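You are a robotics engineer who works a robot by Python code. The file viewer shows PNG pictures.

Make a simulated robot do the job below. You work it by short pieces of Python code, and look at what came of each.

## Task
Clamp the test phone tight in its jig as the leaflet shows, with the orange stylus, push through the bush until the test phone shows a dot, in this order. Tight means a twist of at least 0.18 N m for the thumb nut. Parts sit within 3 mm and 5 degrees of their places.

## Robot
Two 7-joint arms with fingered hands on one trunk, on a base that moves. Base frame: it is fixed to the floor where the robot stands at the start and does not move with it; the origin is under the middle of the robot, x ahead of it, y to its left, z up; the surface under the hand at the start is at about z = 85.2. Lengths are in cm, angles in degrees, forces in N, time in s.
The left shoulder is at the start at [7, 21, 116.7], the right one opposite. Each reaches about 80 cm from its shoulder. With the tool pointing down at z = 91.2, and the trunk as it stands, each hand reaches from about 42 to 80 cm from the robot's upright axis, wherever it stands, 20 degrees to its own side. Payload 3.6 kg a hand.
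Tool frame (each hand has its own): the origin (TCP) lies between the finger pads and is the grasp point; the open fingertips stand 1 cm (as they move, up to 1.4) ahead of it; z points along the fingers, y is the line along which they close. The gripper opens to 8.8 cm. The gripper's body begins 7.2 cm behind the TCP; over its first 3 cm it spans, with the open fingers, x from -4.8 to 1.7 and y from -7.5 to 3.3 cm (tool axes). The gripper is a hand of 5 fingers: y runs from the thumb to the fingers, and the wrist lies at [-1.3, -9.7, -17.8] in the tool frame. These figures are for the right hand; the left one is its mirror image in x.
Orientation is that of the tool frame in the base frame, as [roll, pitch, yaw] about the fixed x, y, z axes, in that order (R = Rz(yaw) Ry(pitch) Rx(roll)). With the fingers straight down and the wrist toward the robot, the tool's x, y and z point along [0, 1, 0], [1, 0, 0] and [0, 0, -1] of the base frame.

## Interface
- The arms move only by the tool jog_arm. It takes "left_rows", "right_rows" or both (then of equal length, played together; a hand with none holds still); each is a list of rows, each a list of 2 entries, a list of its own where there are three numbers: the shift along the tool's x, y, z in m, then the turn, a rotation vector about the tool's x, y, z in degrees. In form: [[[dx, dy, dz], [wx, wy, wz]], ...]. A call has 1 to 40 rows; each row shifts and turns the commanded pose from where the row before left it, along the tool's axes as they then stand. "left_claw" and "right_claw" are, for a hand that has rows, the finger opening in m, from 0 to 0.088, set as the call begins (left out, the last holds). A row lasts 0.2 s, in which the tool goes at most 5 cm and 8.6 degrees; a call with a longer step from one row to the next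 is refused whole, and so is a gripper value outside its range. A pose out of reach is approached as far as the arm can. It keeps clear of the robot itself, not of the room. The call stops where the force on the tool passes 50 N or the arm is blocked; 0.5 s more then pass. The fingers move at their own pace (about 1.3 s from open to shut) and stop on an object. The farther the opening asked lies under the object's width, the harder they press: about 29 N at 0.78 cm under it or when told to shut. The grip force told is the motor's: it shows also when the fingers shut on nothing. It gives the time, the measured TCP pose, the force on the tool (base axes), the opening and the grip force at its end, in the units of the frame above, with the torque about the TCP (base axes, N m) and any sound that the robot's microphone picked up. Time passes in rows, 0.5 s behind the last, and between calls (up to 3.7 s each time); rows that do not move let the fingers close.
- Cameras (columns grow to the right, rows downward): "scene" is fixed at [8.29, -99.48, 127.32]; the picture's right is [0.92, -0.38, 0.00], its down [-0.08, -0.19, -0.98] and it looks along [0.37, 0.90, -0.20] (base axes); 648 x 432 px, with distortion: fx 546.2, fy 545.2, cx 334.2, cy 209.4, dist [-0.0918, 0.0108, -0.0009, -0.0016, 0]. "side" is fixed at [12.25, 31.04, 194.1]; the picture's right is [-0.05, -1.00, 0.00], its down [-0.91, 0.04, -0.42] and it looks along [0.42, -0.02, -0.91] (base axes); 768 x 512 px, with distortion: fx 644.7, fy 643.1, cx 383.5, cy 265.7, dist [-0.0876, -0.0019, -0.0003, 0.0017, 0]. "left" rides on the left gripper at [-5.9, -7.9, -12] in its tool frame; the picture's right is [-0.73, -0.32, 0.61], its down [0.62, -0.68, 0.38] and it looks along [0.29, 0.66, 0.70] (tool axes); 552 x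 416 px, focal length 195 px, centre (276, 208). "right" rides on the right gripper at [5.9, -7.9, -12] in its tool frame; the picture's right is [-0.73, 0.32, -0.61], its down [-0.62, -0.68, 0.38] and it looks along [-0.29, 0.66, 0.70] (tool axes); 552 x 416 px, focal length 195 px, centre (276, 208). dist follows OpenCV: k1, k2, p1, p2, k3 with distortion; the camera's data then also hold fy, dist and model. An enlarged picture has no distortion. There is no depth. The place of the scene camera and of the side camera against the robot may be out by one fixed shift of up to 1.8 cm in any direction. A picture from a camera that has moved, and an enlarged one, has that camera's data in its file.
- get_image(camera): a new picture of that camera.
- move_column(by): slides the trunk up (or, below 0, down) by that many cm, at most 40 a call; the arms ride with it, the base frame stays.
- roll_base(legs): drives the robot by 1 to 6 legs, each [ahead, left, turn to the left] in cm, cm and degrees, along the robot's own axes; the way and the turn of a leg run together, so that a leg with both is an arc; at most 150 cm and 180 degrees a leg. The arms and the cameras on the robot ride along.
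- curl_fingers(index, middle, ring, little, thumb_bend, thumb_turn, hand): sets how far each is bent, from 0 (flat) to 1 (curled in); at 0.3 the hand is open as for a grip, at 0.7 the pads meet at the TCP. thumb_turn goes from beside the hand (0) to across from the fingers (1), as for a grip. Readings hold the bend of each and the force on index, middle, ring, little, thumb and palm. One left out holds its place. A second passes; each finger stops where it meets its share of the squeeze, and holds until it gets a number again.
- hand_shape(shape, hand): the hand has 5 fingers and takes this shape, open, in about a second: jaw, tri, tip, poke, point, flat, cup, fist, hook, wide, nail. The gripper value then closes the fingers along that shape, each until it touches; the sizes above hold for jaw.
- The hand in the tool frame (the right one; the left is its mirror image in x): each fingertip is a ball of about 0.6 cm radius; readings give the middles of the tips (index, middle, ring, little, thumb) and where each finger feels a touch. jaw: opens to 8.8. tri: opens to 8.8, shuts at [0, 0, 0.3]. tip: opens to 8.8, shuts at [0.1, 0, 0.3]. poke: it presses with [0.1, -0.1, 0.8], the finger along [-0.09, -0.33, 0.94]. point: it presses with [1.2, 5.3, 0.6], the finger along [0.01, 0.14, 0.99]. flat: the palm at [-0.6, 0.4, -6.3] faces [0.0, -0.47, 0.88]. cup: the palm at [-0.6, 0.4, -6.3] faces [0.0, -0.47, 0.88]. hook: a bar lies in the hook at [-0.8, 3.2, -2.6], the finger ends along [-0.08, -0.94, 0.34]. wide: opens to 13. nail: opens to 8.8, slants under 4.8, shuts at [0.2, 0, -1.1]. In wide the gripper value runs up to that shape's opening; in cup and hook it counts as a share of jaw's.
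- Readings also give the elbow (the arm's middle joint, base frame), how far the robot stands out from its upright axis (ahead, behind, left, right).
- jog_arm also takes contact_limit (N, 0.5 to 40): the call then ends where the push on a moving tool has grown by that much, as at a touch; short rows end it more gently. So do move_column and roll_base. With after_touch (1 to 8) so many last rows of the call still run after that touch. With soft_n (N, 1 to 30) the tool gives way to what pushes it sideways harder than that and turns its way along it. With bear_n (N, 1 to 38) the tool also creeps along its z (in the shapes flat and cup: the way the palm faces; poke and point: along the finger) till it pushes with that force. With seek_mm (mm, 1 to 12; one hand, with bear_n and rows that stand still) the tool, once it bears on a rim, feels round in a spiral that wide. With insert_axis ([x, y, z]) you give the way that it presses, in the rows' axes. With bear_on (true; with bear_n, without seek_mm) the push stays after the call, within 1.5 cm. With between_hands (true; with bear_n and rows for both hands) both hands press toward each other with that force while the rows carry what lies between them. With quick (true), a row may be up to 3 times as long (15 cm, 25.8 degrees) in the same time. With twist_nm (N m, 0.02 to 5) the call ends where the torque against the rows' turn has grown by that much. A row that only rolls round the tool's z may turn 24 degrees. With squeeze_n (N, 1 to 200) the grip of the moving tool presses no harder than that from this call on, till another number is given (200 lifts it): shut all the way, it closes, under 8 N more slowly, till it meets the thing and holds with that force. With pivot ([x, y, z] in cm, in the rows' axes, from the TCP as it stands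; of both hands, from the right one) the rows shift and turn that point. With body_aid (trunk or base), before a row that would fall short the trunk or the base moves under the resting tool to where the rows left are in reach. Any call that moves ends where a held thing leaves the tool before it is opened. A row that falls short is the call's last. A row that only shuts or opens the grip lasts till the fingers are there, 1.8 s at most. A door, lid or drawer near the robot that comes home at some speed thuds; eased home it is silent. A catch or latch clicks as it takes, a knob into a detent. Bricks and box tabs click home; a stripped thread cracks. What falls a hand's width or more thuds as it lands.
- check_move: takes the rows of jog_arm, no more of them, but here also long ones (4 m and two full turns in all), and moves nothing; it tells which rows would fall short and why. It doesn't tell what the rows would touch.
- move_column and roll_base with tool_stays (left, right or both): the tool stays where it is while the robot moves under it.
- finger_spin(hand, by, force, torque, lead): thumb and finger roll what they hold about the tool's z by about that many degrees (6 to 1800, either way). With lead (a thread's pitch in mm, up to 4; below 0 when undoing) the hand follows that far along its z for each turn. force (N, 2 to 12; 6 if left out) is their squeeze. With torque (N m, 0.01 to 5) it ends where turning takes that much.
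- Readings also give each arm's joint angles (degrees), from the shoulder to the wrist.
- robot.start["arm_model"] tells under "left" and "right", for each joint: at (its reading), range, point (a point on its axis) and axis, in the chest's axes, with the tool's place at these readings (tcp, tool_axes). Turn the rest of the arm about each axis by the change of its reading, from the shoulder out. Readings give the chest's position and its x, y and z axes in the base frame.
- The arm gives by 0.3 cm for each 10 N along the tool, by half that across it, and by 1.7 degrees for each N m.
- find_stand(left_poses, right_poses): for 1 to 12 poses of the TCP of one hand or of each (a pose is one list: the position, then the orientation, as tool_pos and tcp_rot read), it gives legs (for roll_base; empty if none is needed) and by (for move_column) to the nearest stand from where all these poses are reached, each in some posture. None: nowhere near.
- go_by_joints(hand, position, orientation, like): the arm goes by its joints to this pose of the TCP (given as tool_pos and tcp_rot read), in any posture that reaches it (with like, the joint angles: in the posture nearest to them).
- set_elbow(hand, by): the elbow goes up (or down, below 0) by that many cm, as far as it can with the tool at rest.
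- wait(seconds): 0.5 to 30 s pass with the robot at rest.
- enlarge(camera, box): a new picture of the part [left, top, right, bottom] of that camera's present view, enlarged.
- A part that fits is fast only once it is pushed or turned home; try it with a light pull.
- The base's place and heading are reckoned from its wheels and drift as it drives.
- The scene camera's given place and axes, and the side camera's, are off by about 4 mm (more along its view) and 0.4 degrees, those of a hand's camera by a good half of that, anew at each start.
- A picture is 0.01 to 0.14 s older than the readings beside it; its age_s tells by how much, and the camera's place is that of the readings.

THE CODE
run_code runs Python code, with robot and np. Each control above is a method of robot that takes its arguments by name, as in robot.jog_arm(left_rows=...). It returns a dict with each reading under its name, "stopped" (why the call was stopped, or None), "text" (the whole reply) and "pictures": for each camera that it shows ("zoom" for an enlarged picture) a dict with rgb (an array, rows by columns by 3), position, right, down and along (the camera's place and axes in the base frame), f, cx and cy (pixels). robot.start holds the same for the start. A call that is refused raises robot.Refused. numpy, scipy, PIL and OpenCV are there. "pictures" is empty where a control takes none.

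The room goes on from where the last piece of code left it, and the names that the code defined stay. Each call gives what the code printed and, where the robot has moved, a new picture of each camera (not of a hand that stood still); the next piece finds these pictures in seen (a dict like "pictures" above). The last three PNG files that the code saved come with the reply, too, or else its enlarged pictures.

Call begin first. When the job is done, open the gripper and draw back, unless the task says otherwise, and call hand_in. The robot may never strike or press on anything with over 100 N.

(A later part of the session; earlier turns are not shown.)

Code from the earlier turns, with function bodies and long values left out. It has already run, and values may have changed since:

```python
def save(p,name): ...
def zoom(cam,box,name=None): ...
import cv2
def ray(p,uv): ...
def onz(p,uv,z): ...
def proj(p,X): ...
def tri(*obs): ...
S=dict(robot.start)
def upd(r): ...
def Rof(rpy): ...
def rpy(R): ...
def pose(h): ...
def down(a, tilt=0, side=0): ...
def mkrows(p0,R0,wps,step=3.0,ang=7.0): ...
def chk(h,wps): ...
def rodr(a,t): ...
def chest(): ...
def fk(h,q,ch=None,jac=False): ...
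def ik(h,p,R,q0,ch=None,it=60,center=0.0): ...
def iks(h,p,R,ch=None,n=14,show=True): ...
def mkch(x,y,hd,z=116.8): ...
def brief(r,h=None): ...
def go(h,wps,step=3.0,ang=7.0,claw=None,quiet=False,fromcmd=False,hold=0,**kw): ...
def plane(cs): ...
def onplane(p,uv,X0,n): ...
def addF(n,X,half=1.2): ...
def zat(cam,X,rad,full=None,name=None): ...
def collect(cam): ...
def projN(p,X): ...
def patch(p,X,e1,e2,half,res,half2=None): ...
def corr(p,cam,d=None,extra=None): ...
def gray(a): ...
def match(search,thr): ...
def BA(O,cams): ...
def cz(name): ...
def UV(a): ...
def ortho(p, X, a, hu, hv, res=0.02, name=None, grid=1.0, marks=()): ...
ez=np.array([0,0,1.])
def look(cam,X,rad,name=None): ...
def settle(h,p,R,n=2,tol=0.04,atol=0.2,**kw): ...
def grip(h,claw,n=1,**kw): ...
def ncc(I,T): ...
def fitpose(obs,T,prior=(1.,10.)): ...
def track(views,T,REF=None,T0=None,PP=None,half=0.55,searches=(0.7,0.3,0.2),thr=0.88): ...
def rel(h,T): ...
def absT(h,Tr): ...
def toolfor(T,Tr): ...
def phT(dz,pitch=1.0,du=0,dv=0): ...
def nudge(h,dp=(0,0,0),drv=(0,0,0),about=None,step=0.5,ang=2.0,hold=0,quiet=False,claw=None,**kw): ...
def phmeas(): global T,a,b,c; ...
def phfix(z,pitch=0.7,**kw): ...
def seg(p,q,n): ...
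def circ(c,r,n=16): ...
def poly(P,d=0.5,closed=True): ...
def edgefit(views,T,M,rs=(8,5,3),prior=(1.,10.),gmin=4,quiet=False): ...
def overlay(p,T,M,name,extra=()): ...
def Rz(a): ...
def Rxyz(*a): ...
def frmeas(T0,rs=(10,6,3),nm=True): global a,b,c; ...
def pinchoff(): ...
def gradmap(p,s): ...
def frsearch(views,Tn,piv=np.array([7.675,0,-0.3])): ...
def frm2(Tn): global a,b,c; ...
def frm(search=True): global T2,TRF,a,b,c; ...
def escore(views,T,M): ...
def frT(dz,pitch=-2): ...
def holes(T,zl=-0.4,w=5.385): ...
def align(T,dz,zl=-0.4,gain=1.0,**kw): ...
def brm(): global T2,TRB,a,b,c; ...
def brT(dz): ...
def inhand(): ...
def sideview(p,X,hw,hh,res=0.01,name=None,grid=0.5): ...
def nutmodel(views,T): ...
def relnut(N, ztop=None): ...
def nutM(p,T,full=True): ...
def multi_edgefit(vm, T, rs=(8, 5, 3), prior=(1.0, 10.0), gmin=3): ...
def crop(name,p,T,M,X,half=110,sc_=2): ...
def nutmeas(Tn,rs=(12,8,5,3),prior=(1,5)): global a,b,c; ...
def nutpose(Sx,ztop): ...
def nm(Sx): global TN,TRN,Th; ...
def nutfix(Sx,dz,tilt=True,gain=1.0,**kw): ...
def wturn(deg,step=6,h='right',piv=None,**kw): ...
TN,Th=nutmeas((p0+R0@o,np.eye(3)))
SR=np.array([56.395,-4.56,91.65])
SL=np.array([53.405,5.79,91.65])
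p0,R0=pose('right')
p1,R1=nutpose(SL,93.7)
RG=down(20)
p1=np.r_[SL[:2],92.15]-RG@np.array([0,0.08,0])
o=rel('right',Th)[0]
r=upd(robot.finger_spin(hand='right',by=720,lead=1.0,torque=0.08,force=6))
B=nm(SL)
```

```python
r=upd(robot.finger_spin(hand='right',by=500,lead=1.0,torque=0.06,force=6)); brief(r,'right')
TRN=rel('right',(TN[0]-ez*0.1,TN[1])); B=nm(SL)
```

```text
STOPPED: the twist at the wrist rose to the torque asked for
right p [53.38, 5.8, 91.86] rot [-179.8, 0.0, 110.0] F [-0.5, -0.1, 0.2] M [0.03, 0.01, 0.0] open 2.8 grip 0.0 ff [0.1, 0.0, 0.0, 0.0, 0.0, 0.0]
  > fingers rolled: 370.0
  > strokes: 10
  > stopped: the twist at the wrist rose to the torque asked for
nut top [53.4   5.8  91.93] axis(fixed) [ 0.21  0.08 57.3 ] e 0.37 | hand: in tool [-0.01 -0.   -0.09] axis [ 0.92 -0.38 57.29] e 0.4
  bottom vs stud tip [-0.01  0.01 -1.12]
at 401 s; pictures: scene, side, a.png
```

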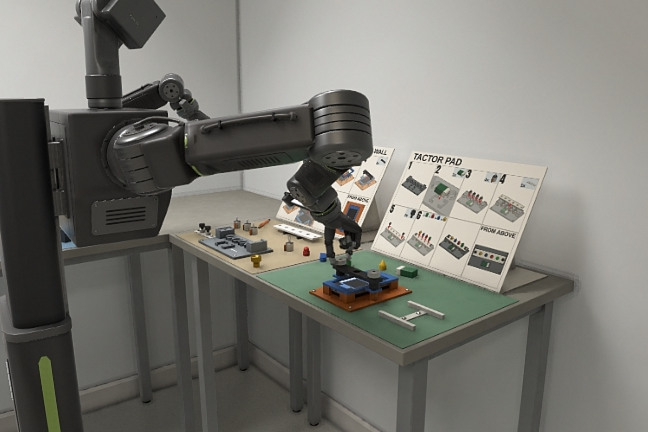

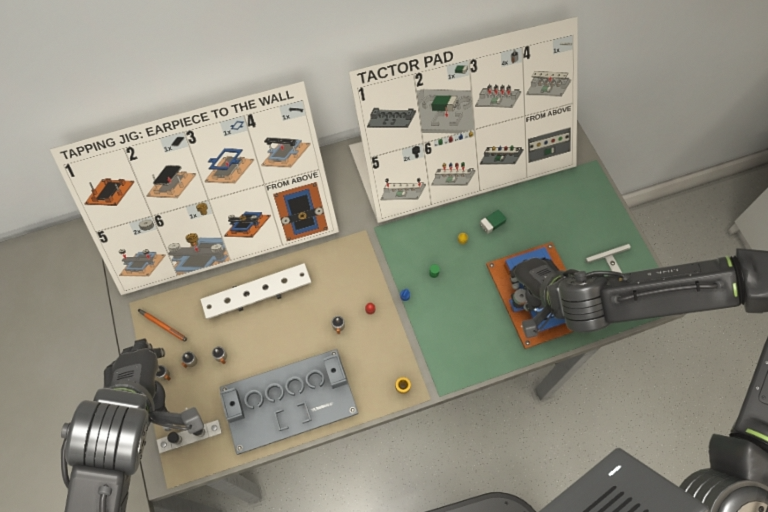

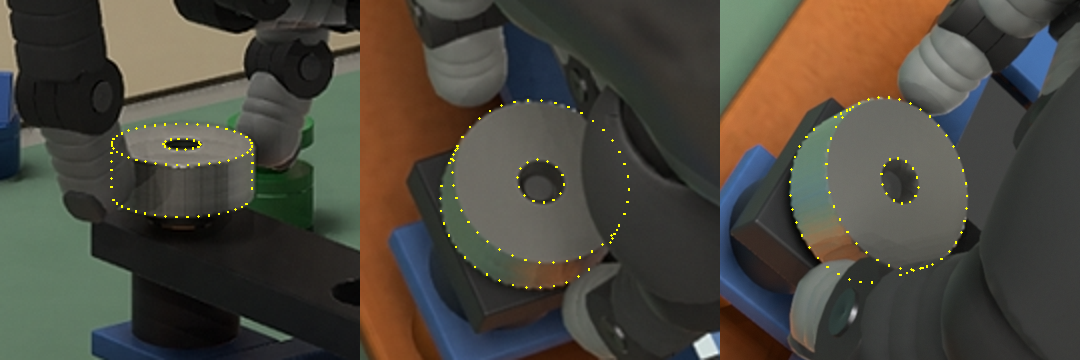

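```python
r=grip('right',4.0,n=3)
r=nudge('right',ez*4,step=0.8,quiet=True)
r=upd(robot.hand_shape(shape='tri',hand='right'))
def mom(n=4,dt=0.5):
    M=[];Fs=[]
    for i in range(n):
        r=upd(robot.wait(seconds=dt)); M.append(r['right_moment']); Fs.append(r['right_contact_force'])
        if 'heard' in r['text']: print([l for l in r['text'].split('\n') if 'heard' in l])
    return np.mean(M,0),np.std(M,0),np.mean(Fs,0)
def onnut(Sx,a0=50):
    global TRN,TN
    RG=down(a0); p1=np.r_[Sx[:2],91.78]-RG@np.array([0,0.1,0])
    r=go('right',(p1+ez*4,RG),step=1.5,claw=4.2,quiet=True,hold=3)
    r=go('right',(p1,RG),step=0.5,contact_limit=3,quiet=True)
    N=np.r_[Sx[:2],91.93]; o=relnut(N)
    if np.linalg.norm(o-[0,0.12,-0.15])>0.15:
        r=nudge('right',pose('right')[1]@((o-[0,0.12,-0.15])*0.8),quiet=True); o=relnut(N)
    print('free',*mom())
    r=grip('right',0,n=7,squeeze_n=25)
    print('gripped',*mom())
    return o
o=onnut(SL); b=look('scene',SL,2,'b')
```

```text
right p [53.37, 5.8, 91.86] rot [-179.8, 0.0, 110.0] F [0.5, -0.2, -0.3] M [0.03, 0.03, 0.01] open 3.81 grip 0.0 ff [0.1, 0.0, 0.1, 0.1, 0.0, 0.0]
  > right joints allow a turn about the tool's z of: [120.0, -40.0]
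[[0.0, 2.64, 0.25], [-0.79, -0.24, -3.96], [-2.08, -0.59, -4.62], [-3.0, -0.65, -5.2], [0.01, -2.66, 0.28]]
nut in tool [-0.22  0.09 -0.17] free fit [-0.26  0.15 -0.08]
nut in tool [ 0.    0.24 -0.23] free fit [-0.02  0.27 -0.19]
free [ 0.    0.   -0.01] [0.02 0.01 0.01] [-0.17  0.   -0.07]
right p [53.32, 5.63, 91.72] rot [-179.7, 0.0, 139.9] F [0.6, 0.8, 0.6] M [0.06, -0.02, -0.05] open 1.68 grip 18.8 ff [9.9, 10.6, 0.1, 0.1, 17.8, 0.0]
  > right joints allow a turn about the tool's z of: [150.0, -10.0]
[[0.69, 1.49, 0.34], [-0.82, 1.37, 0.29], [-2.11, -0.51, -5.36], [-3.0, -0.53, -5.92], [0.19, -1.65, 0.16]]
gripped [ 0.02 -0.05 -0.07] [0.02 0.02 0.03] [ 2.95 -0.48 -0.32]
at 416 s; pictures: scene, right, side, a.png, b.png
```

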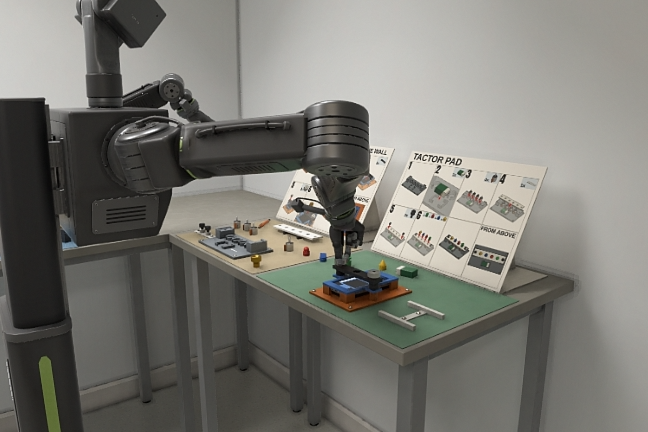

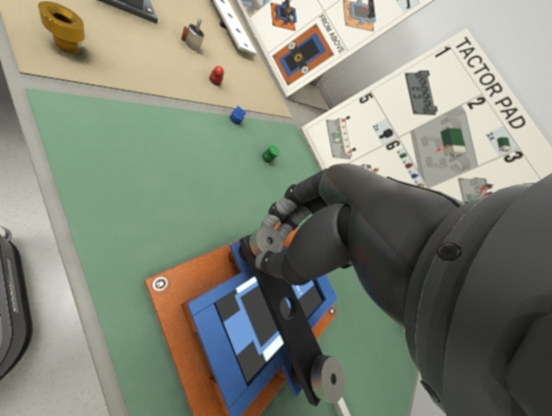

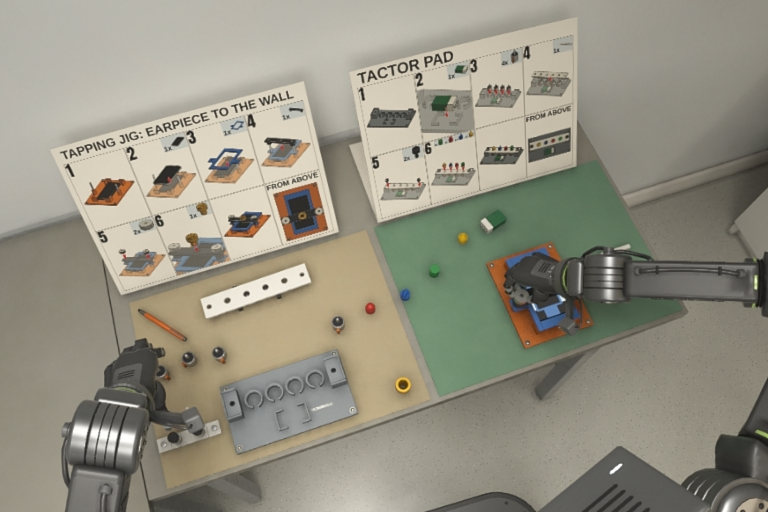

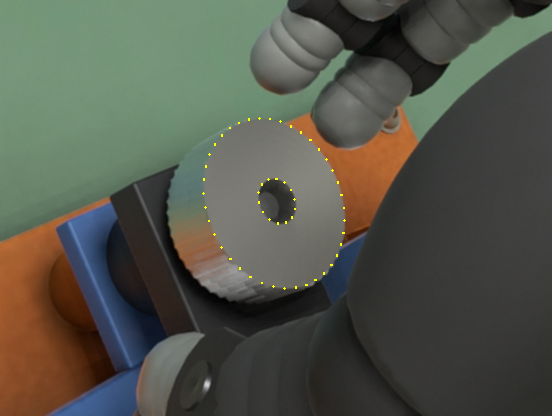

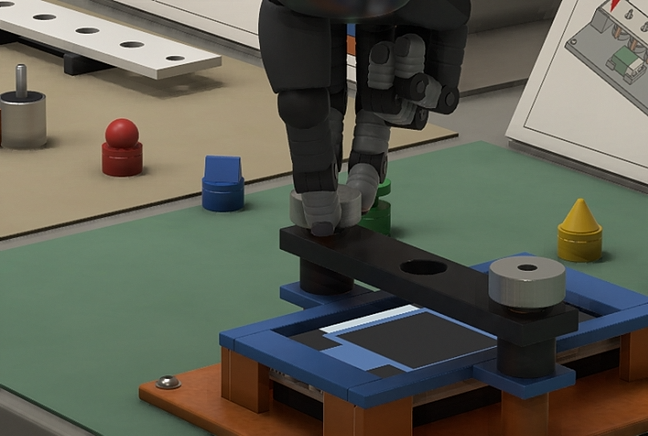

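```python
def tighten(goal=0.24,maxdeg=70,st=5):
    tot=0
    while tot<maxdeg:
        rows=[[[0,0,0],[0,0,st/3]]]*3
        r=upd(robot.jog_arm(right_rows=rows,pivot=[0,0.15,0],twist_nm=0.25)); tot+=st
        if r['stopped']: print(r['stopped'])
        if 'heard' in r['text']: print([l for l in r['text'].split('\n') if 'heard' in l])
        m1=r['right_moment'][2]; M,sd_,Fm=mom(3)
        print(tot,'yaw',r['right_tcp_rot'][2],'Mz first',m1,'mean',M,'F',Fm,'grip',S['right_gripper_force'],S['right_finger forces'])
        if M[2]>=goal or r['stopped']: break
        if M[2]>goal-0.07: st=3
tighten(0.24,50)
b=look('scene',SL,2,'b')
```

```text
5 yaw 135.3 Mz first 0.06 mean [-0.   -0.01  0.13] F [ 2.83 -1.37 -0.03] grip 24.8 [15.9, 12.7, 0.0, 0.0, 24.7, 0.0]
10 yaw 130.1 Mz first 0.11 mean [-0.01 -0.01  0.11] F [ 4.67 -1.7   0.33] grip 24.8 [16.0, 12.9, 0.0, 0.1, 24.0, 0.0]
15 yaw 125.1 Mz first 0.11 mean [ 0.   -0.02  0.11] F [ 5.77 -1.6  -0.2 ] grip 25.2 [16.4, 14.2, 0.1, 0.0, 23.6, 0.0]
20 yaw 120.2 Mz first 0.1 mean [-0.01 -0.02  0.13] F [ 4.03 -1.13 -1.47] grip 24.5 [16.3, 13.3, 0.0, 0.0, 23.8, 0.1]
25 yaw 115.2 Mz first 0.19 mean [0.02 0.01 0.16] F [ 0.67 -2.33  0.77] grip 25.4 [15.3, 11.5, 0.0, 0.0, 25.1, 0.0]
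30 yaw 110.1 Mz first 0.04 mean [-0.09 -0.06 -0.01] F [  1.13 -14.4    0.2 ] grip 25.0 [13.9, 15.9, 0.0, 0.0, 21.9, 0.0]
35 yaw 104.7 Mz first -0.02 mean [-0.07 -0.04  0.03] F [  0.2 -13.5   1.1] grip 24.5 [15.3, 11.4, 0.0, 0.0, 22.2, 0.0]
40 yaw 99.5 Mz first 0.02 mean [-0.13 -0.03 -0.02] F [  1.47 -15.07   0.97] grip 25.3 [15.3, 13.6, 0.1, 0.0, 20.7, 0.1]
45 yaw 94.6 Mz first 0.02 mean [-0.06 -0.08  0.03] F [  0.4 -11.1   0.7] grip 24.9 [16.6, 8.5, 0.0, 0.0, 22.8, 0.0]
50 yaw 89.8 Mz first -0.05 mean [-0.04 -0.05 -0.02] F [ -0.87 -15.83   0.2 ] grip 24.8 [17.2, 3.0, 0.0, 0.0, 24.9, 0.0]
at 443 s; pictures: scene, right, side, b.png
```

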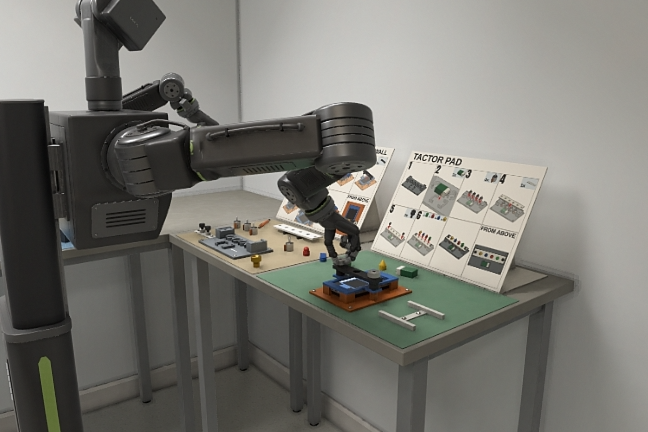

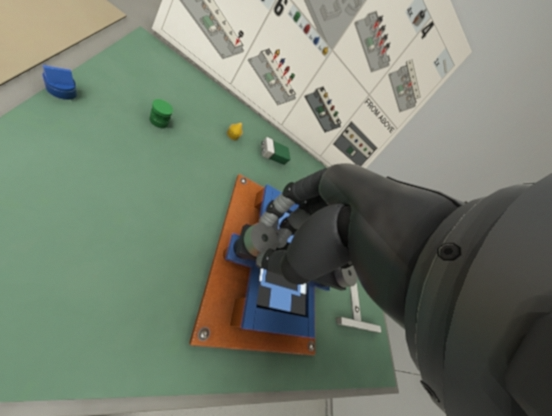

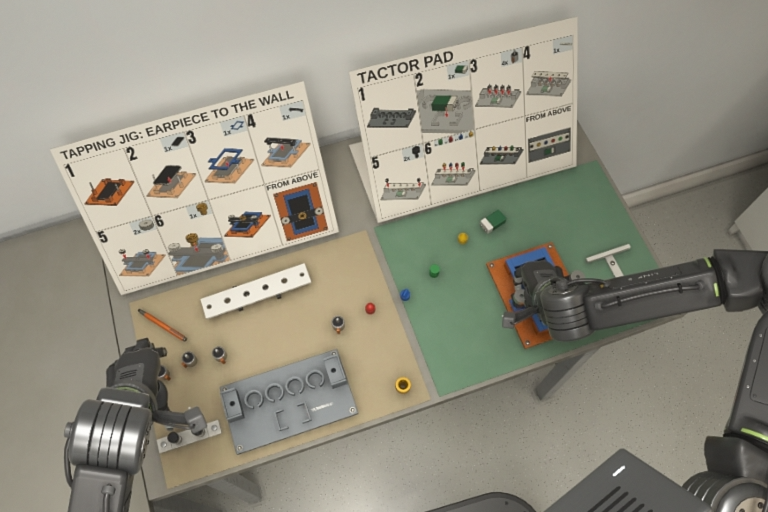

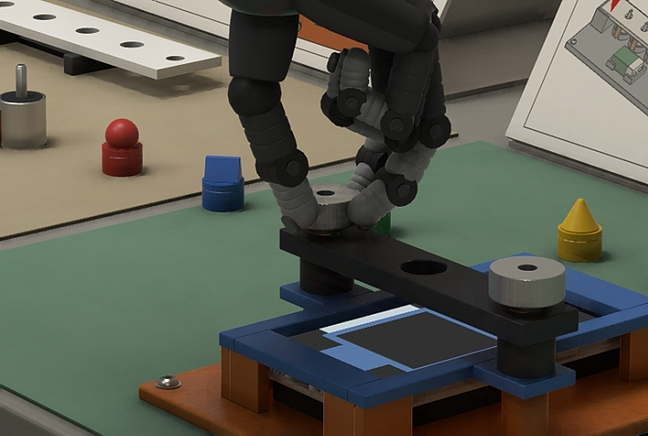

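```python
print(S['right_tool_pos'],S['right_joint angles'],S['chest position'],S['right_fingertips'])
r=grip('right',4.2,n=4); print(r['right_joint angles'])
o=relnut(np.r_[SL[:2],91.92])
TRN=rel('right',TN); B=nm(SL)
```

```text
[53.37, 5.05, 91.82] [103.3, 45.8, -119.3, 126.1, 47.2, -74.7, 104.3] [3.04, 10.47, 116.43] [[1.12, 1.47, 0.33], [-0.75, 0.93, 0.28], [-2.11, -0.39, -5.52], [-3.12, -0.44, -5.89], [-0.18, -1.32, 0.17]]
right p [53.38, 5.41, 91.85] rot [180.0, 0.4, 89.7] F [0.7, -0.2, 0.2] M [-0.05, -0.01, -0.02] open 4.27 grip 0.0 ff [0.0, 0.0, 0.0, 0.0, 0.1, 0.0]
  > right joints allow a turn about the tool's z of: [100.0, -60.0]
[[0.81, 2.71, 0.32], [-0.71, 2.69, 0.32], [-2.12, -0.59, -4.69], [-3.12, -0.76, -5.22], [-0.11, -2.79, 0.24]]
[103.2, 45.9, -119.2, 126.2, 47.2, -74.6, 104.3]
nut in tool [ 0.32  0.05 -0.07] free fit [ 0.28  0.1  -0.  ]
nut top [53.4   5.8  91.92] axis(fixed) [ 0.22  0.2  57.3 ] e 0.4 | hand: in tool [ 0.34  0.02 -0.13] axis [ 0.9  -0.43 57.29] e 0.38
  bottom vs stud tip [-0.01  0.   -1.13]
at 445 s; pictures: scene, right, left, side, a.png
```

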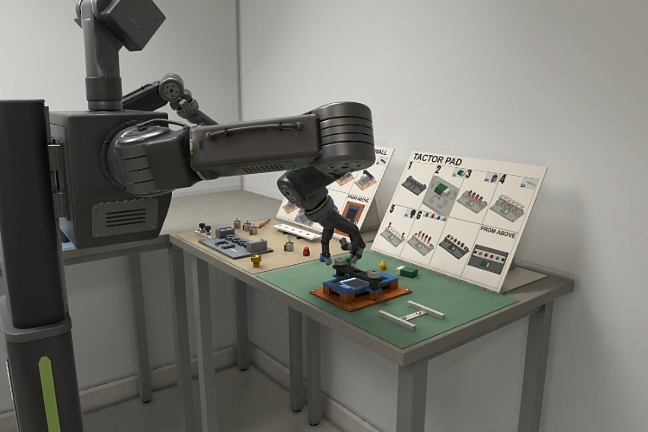

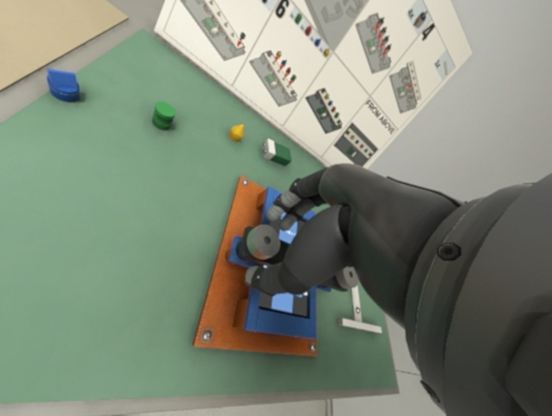

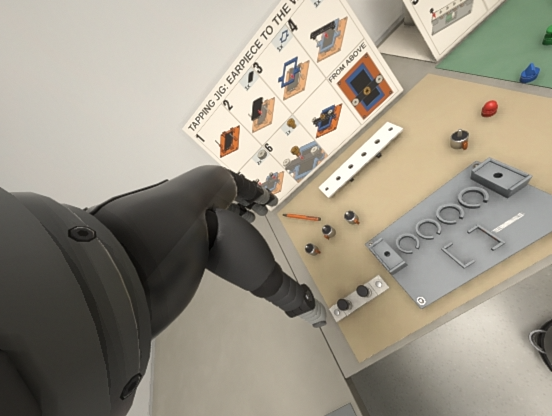

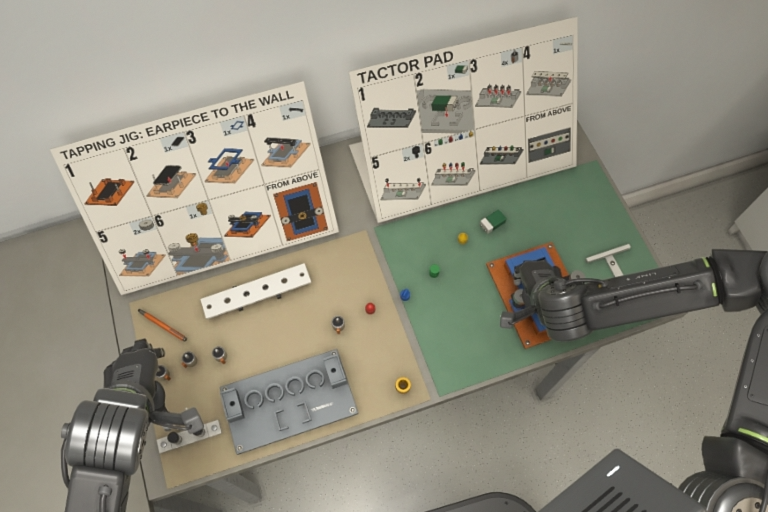

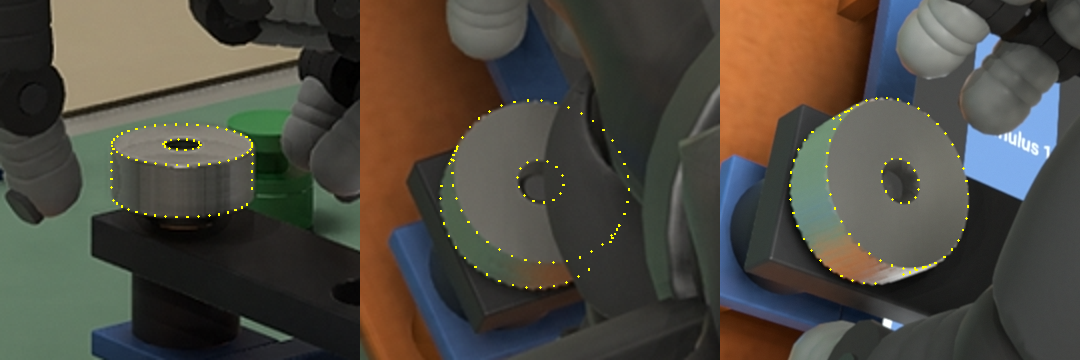

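```python
r=nudge('right',ez*4,step=0.8,quiet=True)
r=upd(robot.hand_shape(shape='tip',hand='right'))
def overnut(Sx,a0=40,zt=91.72):
    RG=down(a0); p1=np.r_[Sx[:2],zt]-RG@np.array([0,0.05,0])
    r=go('right',(p1+ez*4,RG),step=1.5,claw=4.0,quiet=True,hold=3)
    r=go('right',(p1,RG),step=0.5,contact_limit=3,quiet=True)
    N=np.r_[Sx[:2],91.92]; tg=np.array([0,0.1,zt-91.92])
    for i in range(3):
        o=relnut(N)
        if abs(o[0]-tg[0])<0.08 and np.linalg.norm(o-tg)<0.16: break
        r=nudge('right',pose('right')[1]@((o-tg)*0.7),quiet=True)
overnut(SL)
r=upd(robot.finger_spin(hand='right',by=120,torque=0.25,force=12)); brief(r,'right')
TRN=rel('right',TN); B=nm(SL)
```

```text
nut in tool [ 0.14  0.09 -0.25] free fit [ 0.08  0.18 -0.13]
nut in tool [ 0.13 -0.14 -0.31] free fit [ 0.06 -0.03 -0.15]
nut in tool [-0.03  0.29 -0.18] free fit [-0.14  0.43  0.03]
STOPPED: it turns too hard, or the strokes slip, at about 0.05 N m
right p [52.12, 7.54, 91.57] rot [179.8, -1.0, 151.3] F [0.1, 0.1, 0.0] M [-0.03, 0.0, 0.0] open 3.85 grip 0.0 ff [0.0, 0.0, 0.1, 0.1, 0.1, 0.0]
  > fingers rolled: 46.0
  > strokes: 2
  > stopped: it turns too hard, or the strokes slip, at about 0.05 N m
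nut top [53.4   5.8  91.92] axis(fixed) [ 0.09  0.05 57.3 ] e 0.27 | hand: in tool [-1.67 -1.21 -0.87] axis [ 1.06  1.29 57.28] e 0.34
  bottom vs stud tip [-0.01  0.01 -1.13]
at 499 s; pictures: scene, right, side, a.png
```

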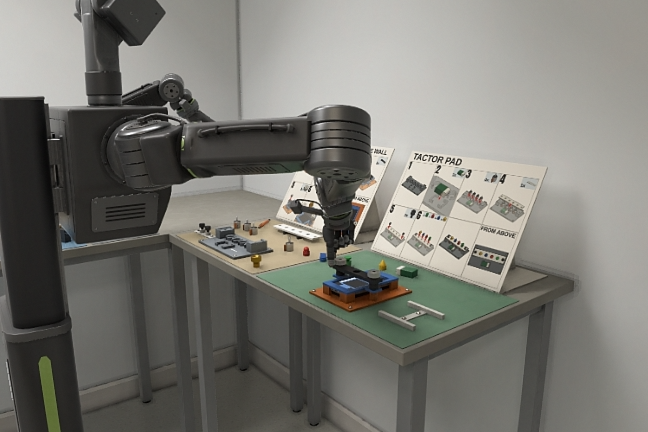

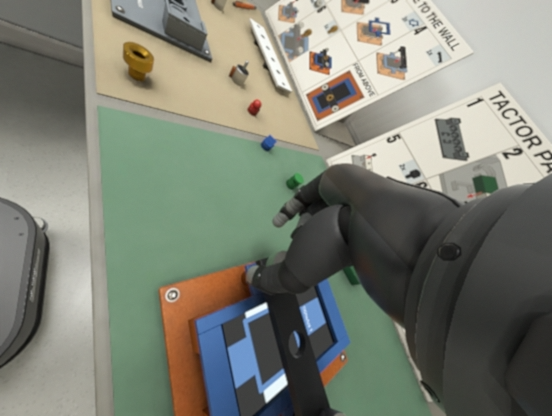

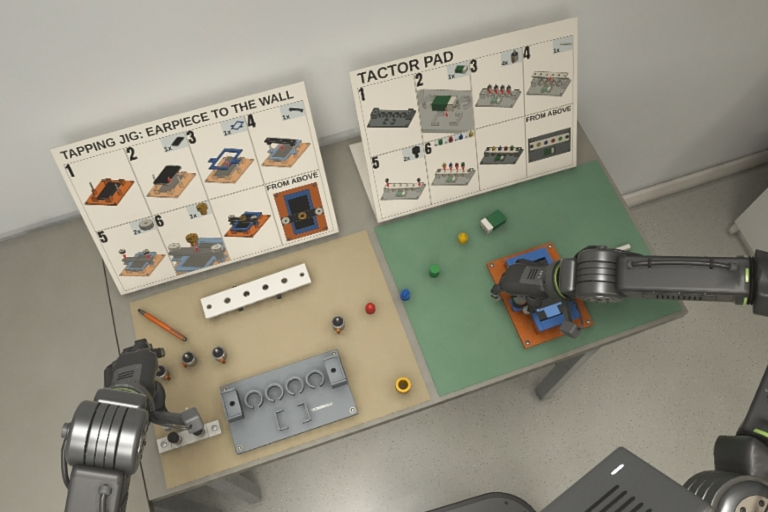

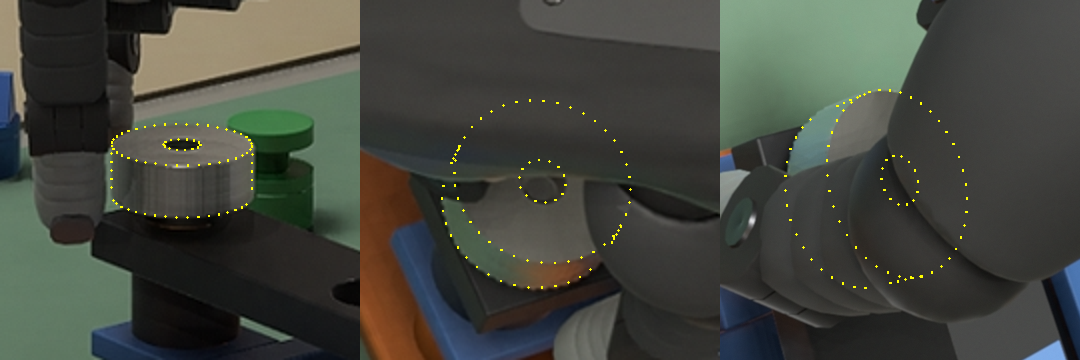

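```python
r=nudge('right',ez*5,step=0.5,contact_limit=4)
r=upd(robot.hand_shape(shape='jaw',hand='right'))
RG=down(20)
r=go('right',(np.r_[SL[:2],97.],RG),quiet=True,step=1)
r=grip('right',4.2,n=4); print(r['right_bend'])
for kw in [dict(index=0.3,middle=0.5,ring=0.3,little=0.3,thumb_bend=0.5),dict(middle=0.58,thumb_bend=0.58),dict(index=0.1,ring=0.1,little=0.1,middle=0.5,thumb_bend=0.5),dict(thumb_turn=0.9),dict(thumb_turn=1.0)]:
    r=upd(robot.curl_fingers(hand='right',**kw)); print(kw,r['right_bend'],r['right_fingertips'],r['right_opening'])
b=look('scene',SL+ez*4,5,'b')
```

```text
right p [52.17, 7.79, 96.52] rot [179.7, -0.9, 151.1] F [-0.8, -1.3, -0.7] M [0.03, 0.03, -0.01] open 3.85 grip 0.1 ff [0.0, 0.0, 0.0, 0.1, 0.0, 0.0]
  > right joints allow a turn about the tool's z of: [150.0, -110.0]
right p [53.48, 5.65, 97.16] rot [179.8, 0.1, 110.0] F [0.2, -0.8, -0.4] M [-0.01, 0.0, 0.0] open 4.23 grip 0.1 ff [0.1, 0.0, 0.0, 0.0, 0.0, 0.0]
  > right joints allow a turn about the tool's z of: [110.0, -140.0]
[[0.5, 2.74, 0.44], [-0.83, 2.74, 0.35], [-2.39, 2.75, 0.05], [-3.54, 2.99, -0.99], [0.0, -2.79, 0.3]]
[0.51, 0.51, 0.51, 0.51, 0.5, 1.0]
{'index': 0.3, 'middle': 0.5, 'ring': 0.3, 'little': 0.3, 'thumb_bend': 0.5} [0.31, 0.5, 0.3, 0.31, 0.48, 1.0] [[0.45, 4.89, 0.26], [-0.88, 2.77, 0.3], [-2.33, 5.01, 0.0], [-3.59, 4.84, -1.54], [0.03, -2.87, 0.17]] 6.31
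{'middle': 0.58, 'thumb_bend': 0.58} [0.31, 0.57, 0.3, 0.3, 0.5, 1.0] [[0.47, 4.75, 0.37], [-0.91, 1.93, 0.27], [-2.33, 5.01, 0.0], [-3.67, 4.86, -1.7], [0.14, -2.13, 0.21]] 5.4
{'index': 0.1, 'ring': 0.1, 'little': 0.1, 'middle': 0.5, 'thumb_bend': 0.5} [0.11, 0.5, 0.1, 0.09, 0.47, 0.99] [[0.77, 7.04, -0.9], [-0.93, 2.89, 0.26], [-2.65, 7.27, -1.1], [-4.15, 6.01, -2.5], [0.01, -2.83, 0.15]] 8.47
{'thumb_turn': 0.9} [0.09, 0.5, 0.1, 0.09, 0.4, 0.92] [[0.85, 7.17, -1.13], [-0.93, 2.89, 0.26], [-2.65, 7.27, -1.1], [-4.15, 6.01, -2.5], [1.28, -2.96, 0.22]] 8.84
{'thumb_turn': 1.0} [0.09, 0.5, 0.1, 0.09, 0.4, 0.99] [[0.85, 7.17, -1.13], [-0.93, 2.89, 0.26], [-2.65, 7.27, -1.1], [-4.15, 6.01, -2.5], [-0.01, -2.91, 0.33]] 8.77
at 511 s; pictures: scene, right, side, b.png
```

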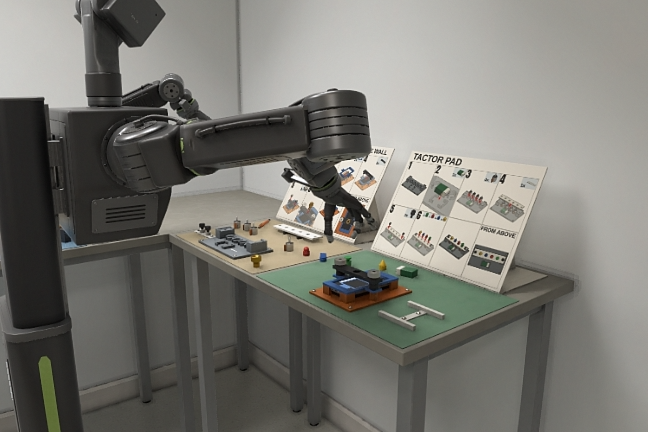

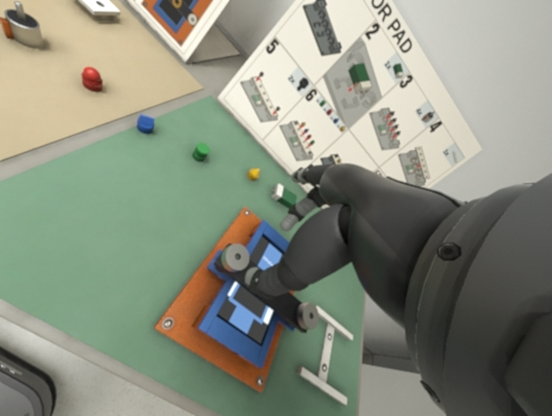

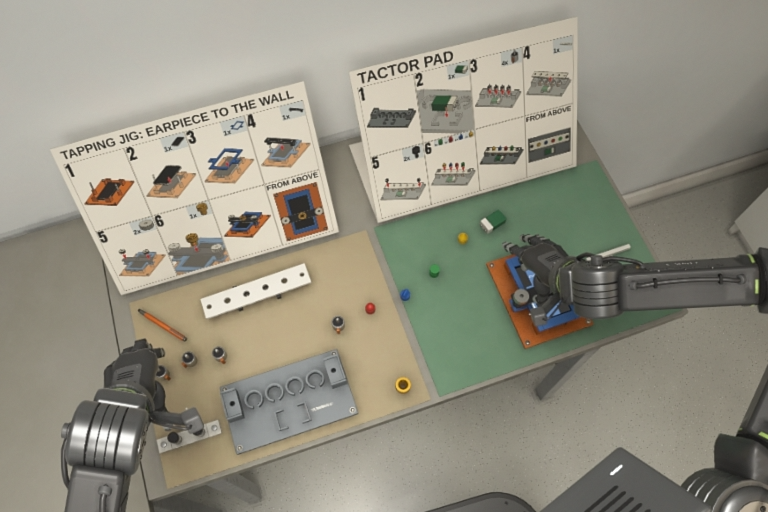

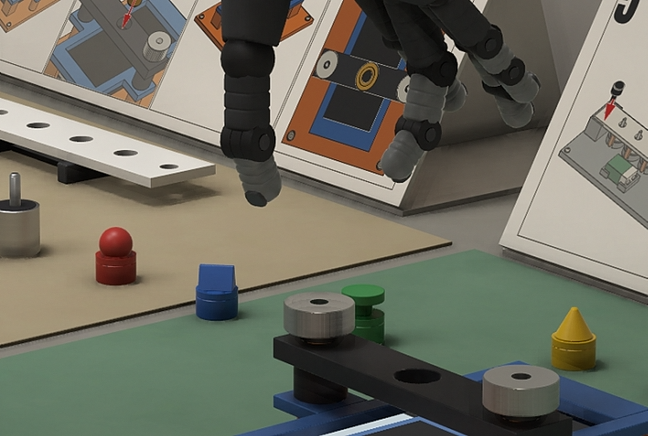

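```python
def precise_z(Sx):
    b=look('scene',np.r_[Sx[:2],91.5],1); return b
NREF={}
def nutz(Sx,key):
    b=look('scene',np.r_[Sx[:2],91.5],1); X=np.r_[Sx[:2],91.92]
    d=X-b['position']; d[2]=0; d/=np.linalg.norm(d); e1=np.array([d[1],-d[0],0])
    I=cv2.GaussianBlur(gray(patch(b,X,e1,-ez,0.6,0.01,0.35)),(0,0),2)
    if key not in NREF: NREF[key]=I[12:-12,12:-12]
    mx,a_,b_=ncc(I,NREF[key]); return round(-b_*0.01,4),round(float(mx),3)
print(nutz(SL,'L'),nutz(SR,'R'))
upd(robot.jog_arm(right_rows=[[[0,0,0],[0,0,0]]],squeeze_n=16))
r=upd(robot.curl_fingers(hand='right',index=0.2,ring=0.2,little=0.2,middle=0.51,thumb_bend=0.51,thumb_turn=1.0)); print(r['right_fingertips'])
def overnut2(Sx,a0=40,tg=(-0.45,0.05,-0.15)):
    tg=np.array(tg); RG=down(a0); N=np.r_[Sx[:2],91.92]; p1=N-RG@tg
    r=go('right',(p1+ez*3,RG),step=1.5,quiet=True)
    r=go('right',(p1,RG),step=0.5,contact_limit=3,quiet=True)
    for i in range(4):
        o=relnut(N)
        if abs(o[0]-tg[0])<0.08 and np.linalg.norm(o-tg)<0.16: break
        if i<3: r=nudge('right',pose('right')[1]@((o-tg)*0.6),quiet=True)
def state(tag='',n=3):
    M,sd_,Fm=mom(n); p0,R0=pose('right'); rr=(np.r_[CUR[:2],91.45]-p0)/100
    tq=M[2]-np.cross(rr,Fm)[2]
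    print(tag,'yaw',S['right_tcp_rot'][2],'twist %.3f'%tq,'Ftool',R0.T@Fm,'ff',S['right_finger forces'],'tips',np.array(S['right_fingertips'])[[0,1,4],:2].ravel(),'nut in tool',(R0.T@rr*100)[:2])
    return tq,Fm
CUR=SL
overnut2(SL); print(S['right_fingertips'])
r=upd(robot.curl_fingers(hand='right',middle=0.8,thumb_bend=0.8)); brief(r,'right')
state(); print(nutz(SL,'L'))
a=look('right',SL,3,'a'); b=look('scene',SL,2,'b')
```

```text
(np.float32(0.0), 1.0) (np.float32(0.0), 1.0)
[[0.6, 6.1, -0.23], [-0.97, 2.76, 0.33], [-2.56, 6.31, -0.45], [-3.89, 5.13, -1.87], [-0.02, -2.76, 0.38]]
nut in tool [-0.24  0.06 -0.47] free fit [-0.29  0.12 -0.37]
nut in tool [-0.31  0.12 -0.23] free fit [-0.32  0.13 -0.21]
nut in tool [-0.49  0.19 -0.14] free fit [-0.52  0.22 -0.09]
[[0.6, 6.1, -0.23], [-0.97, 2.76, 0.33], [-2.56, 6.31, -0.45], [-3.86, 5.28, -2.01], [-0.02, -2.76, 0.38]]
right p [52.85, 6.03, 91.78] rot [-179.9, 0.2, 129.6] F [-5.5, -2.6, 0.7] M [-0.01, 0.0, -0.02] open 6.04 grip 10.3 ff [0.0, 6.3, 0.1, 0.1, 13.1, 0.0]
 yaw 129.4 twist 0.008 Ftool [ 1.1  -6.91 -0.03] ff [0.0, 6.3, 0.0, 0.0, 13.1, 0.1] tips [ 0.6   6.1  -0.97  1.75 -0.03 -1.38] nut in tool [-0.55  0.28]
(np.float32(0.0012), 0.988)
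at 520 s; pictures: scene, right, side, a.png, b.png
```

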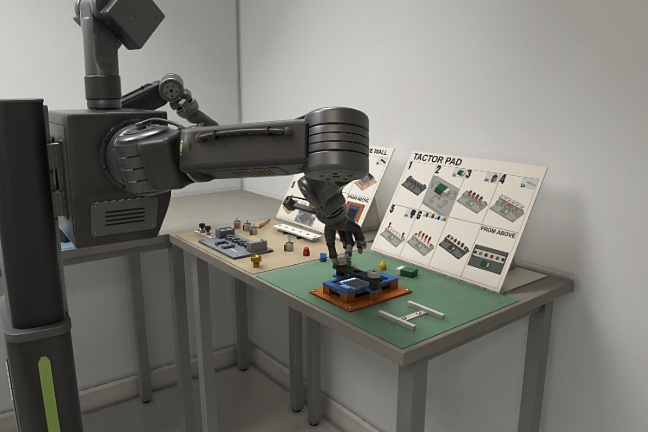

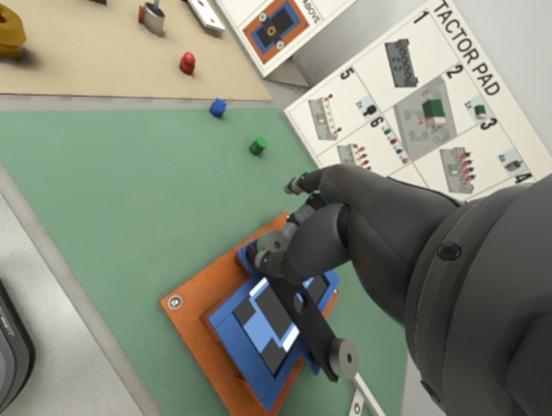

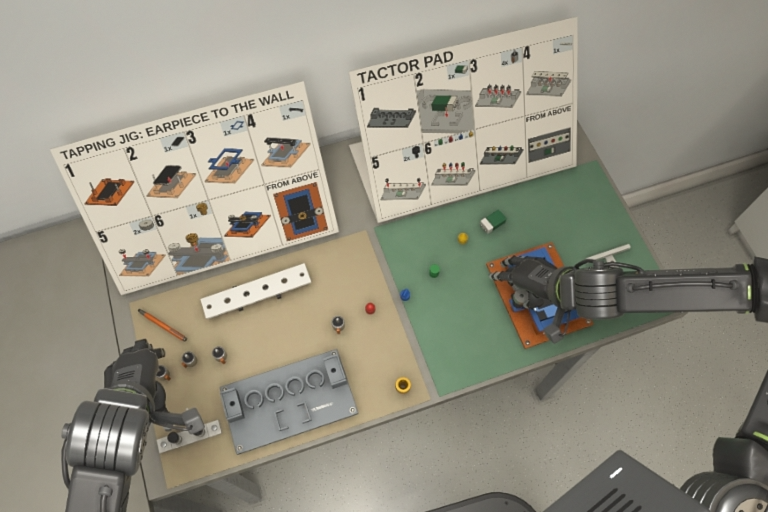

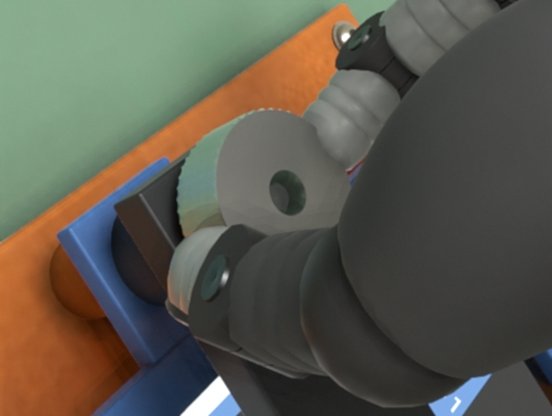

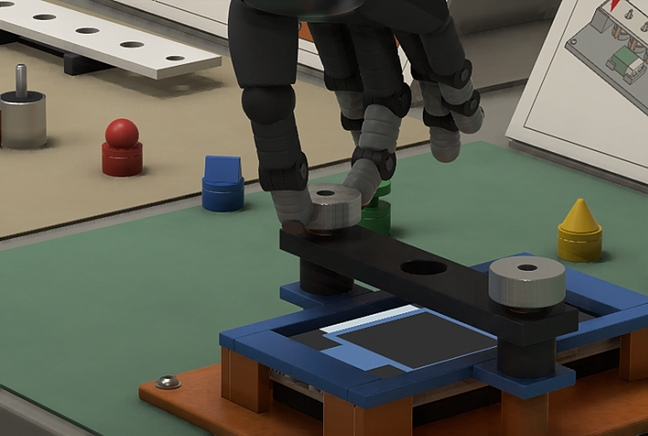

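```python
r=upd(robot.jog_arm(right_rows=[[[0,0,0],[0,0,0]]],squeeze_n=200)); state('sq200')
r=upd(robot.curl_fingers(hand='right',middle=0.9,thumb_bend=0.9)); state('recurl')
def step(deg,shift=(0,0,0)):
    p0,R0=pose('right'); piv=R0.T@(np.r_[CUR[:2],91.45]-p0)
    r=upd(robot.jog_arm(right_rows=[[list(np.array(shift,float)/200),[0,0,deg/2]]]*2,pivot=[float(piv[0]),float(piv[1]),0],twist_nm=0.25))
    if r['stopped']: print(r['stopped'])
    if 'heard' in r['text']: print([l for l in r['text'].split('\n') if 'heard' in l])
    return r
for i in range(4):
    r=step(3); tq,Fm=state(str(i)); print('    dz',nutz(CUR,'L'))
    if tq>0.23 or r['stopped']: break
a=look('right',SL,3,'a'); b=look('scene',SL,2,'b')
```

```text
sq200 yaw 129.4 twist 0.028 Ftool [ 0.82 -6.83  0.1 ] ff [0.0, 6.4, 0.1, 0.0, 13.0, 0.0] tips [ 0.6   6.1  -0.97  1.75 -0.11 -1.32] nut in tool [-0.54  0.28]
recurl yaw 129.4 twist -0.005 Ftool [ 0.26 -4.7  -3.45] ff [0.0, 6.8, 0.1, 0.1, 11.3, 0.0] tips [ 0.6   6.1  -1.02  1.66 -0.17 -1.42] nut in tool [-0.55  0.15]
0 yaw 126.8 twist 0.003 Ftool [ 0.72 -5.56 -3.13] ff [0.1, 5.7, 0.1, 0.1, 11.6, 0.0] tips [ 0.6   6.1  -1.02  1.64 -0.24 -1.58] nut in tool [-0.61  0.12]
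    dz (np.float32(0.0011), 0.995)
1 yaw 123.8 twist 0.023 Ftool [ 0.48 -5.53 -1.83] ff [0.0, 5.8, 0.1, 0.0, 11.6, 0.0] tips [ 0.6   6.1  -0.94  1.58 -0.3  -1.57] nut in tool [-0.61  0.13]
    dz (np.float32(0.0011), 0.996)
2 yaw 120.9 twist 0.041 Ftool [ 1.28 -5.26 -2.38] ff [0.0, 6.5, 0.0, 0.1, 11.7, 0.0] tips [ 0.6   6.1  -0.94  1.58 -0.39 -1.61] nut in tool [-0.49  0.11]
    dz (np.float32(0.001), 0.997)
3 yaw 118.1 twist 0.040 Ftool [ 1.57 -5.51 -1.52] ff [0.0, 5.8, 0.0, 0.0, 12.0, 0.0] tips [ 0.6   6.1  -0.94  1.58 -0.39 -1.61] nut in tool [-0.5   0.07]
    dz (np.float32(0.0008), 0.997)
at 533 s; pictures: scene, right, side, a.png, b.png
```

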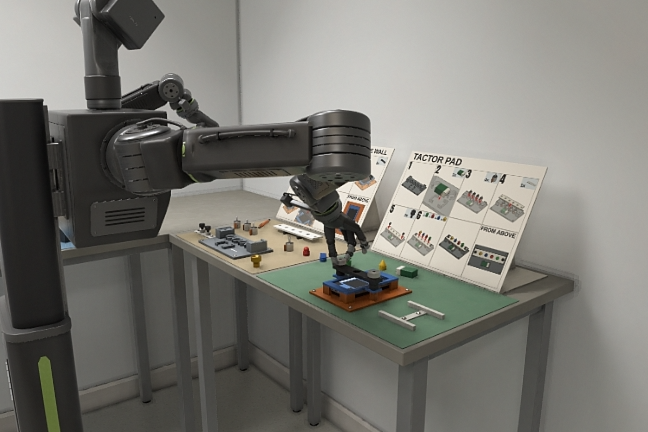

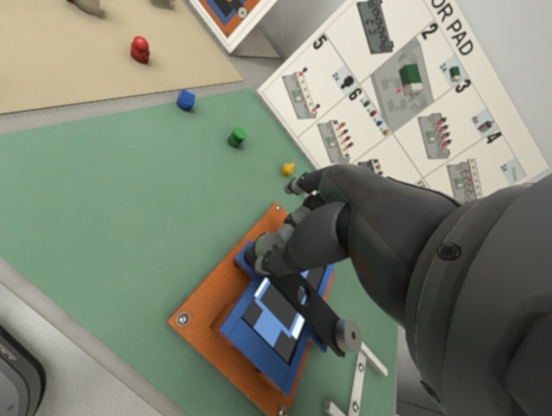

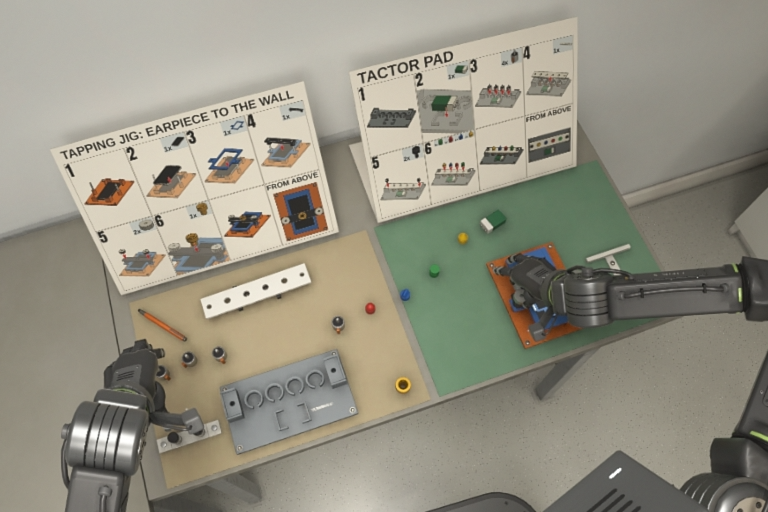

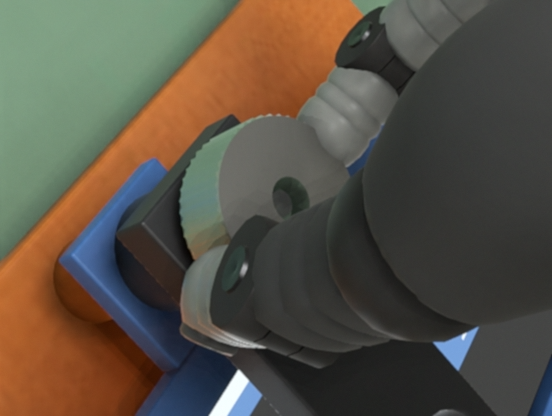

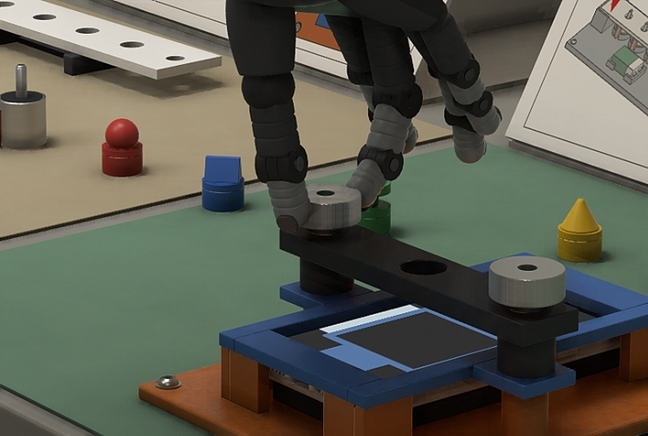

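```python
r=upd(robot.curl_fingers(hand='right',middle=0.48,thumb_bend=0.48))
r=nudge('right',ez*4,step=0.8,quiet=True)
r=upd(robot.hand_shape(shape='tri',hand='right'))
r=grip('right',4.2,n=4)
overnut2(SL,a0=45,tg=(-0.12,0.08,-0.12))
r=grip('right',0,n=8,squeeze_n=28); state('grip'); print(nutz(SL,'L'),S['right_bend'])
r=upd(robot.curl_fingers(hand='right',thumb_turn=0.96)); state('tt .96'); print(nutz(SL,'L'),S['right_bend'])
a=look('right',SL,3,'a'); b=look('scene',SL,2,'b')
```

```text
right p [53.12, 6.42, 95.94] rot [-179.7, 0.3, 117.5] F [0.2, 0.6, 0.1] M [-0.01, -0.01, 0.0] open 4.13 grip 0.0 ff [0.0, 0.0, 0.1, 0.0, 0.1, 0.0]
  > right joints allow a turn about the tool's z of: [120.0, -140.0]
[[0.66, 2.65, 0.36], [-0.73, 2.81, 0.23], [-2.06, -0.55, -4.67], [-3.12, -0.67, -5.22], [0.05, -2.72, 0.27]]
nut in tool [-0.25  0.19 -0.04] free fit [-0.33  0.31  0.13]
nut in tool [-0.31  0.16  0.05] free fit [-0.35  0.2   0.12]
nut in tool [ 0.01  0.14 -0.07] free fit [-0.05  0.22  0.05]
nut in tool [-0.21  0.23 -0.27] free fit [-0.22  0.25 -0.24]
right p [52.92, 6.16, 91.75] rot [179.8, 0.1, 135.2] F [-7.2, 6.0, 0.5] M [0.05, 0.0, 0.05] open 1.61 grip 28.2 ff [12.9, 11.5, 0.1, 0.0, 24.3, 0.0]
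  > right joints allow a turn about the tool's z of: [140.0, -20.0]
[[0.47, 1.24, 0.27], [-0.91, 1.48, 0.3], [-2.18, -0.53, -5.37], [-3.09, -0.52, -5.83], [0.02, -1.4, 0.16]]
grip yaw 135.0 twist -0.009 Ftool [ 9.92 -0.35 -0.32] ff [13.1, 16.6, 0.0, 0.0, 26.5, 0.1] tips [ 0.47  1.08 -0.23  1.51  0.03 -1.52] nut in tool [-0.6   0.04]
(np.float32(0.0), 0.965) [0.66, 0.61, 1.0, 1.0, 0.6, 1.0]
tt .96 yaw 135.2 twist 0.006 Ftool [ 1.35 10.82  1.21] ff [0.1, 9.5, 0.1, 0.0, 0.1, 0.0] tips [ 0.7   1.16 -0.66  1.21  1.    0.63] nut in tool [-0.25 -0.2 ]
(np.float32(-0.0049), 0.703) [0.67, 0.66, 1.0, 1.0, 0.69, 0.97]
at 551 s; pictures: scene, right, side, a.png, b.png
```

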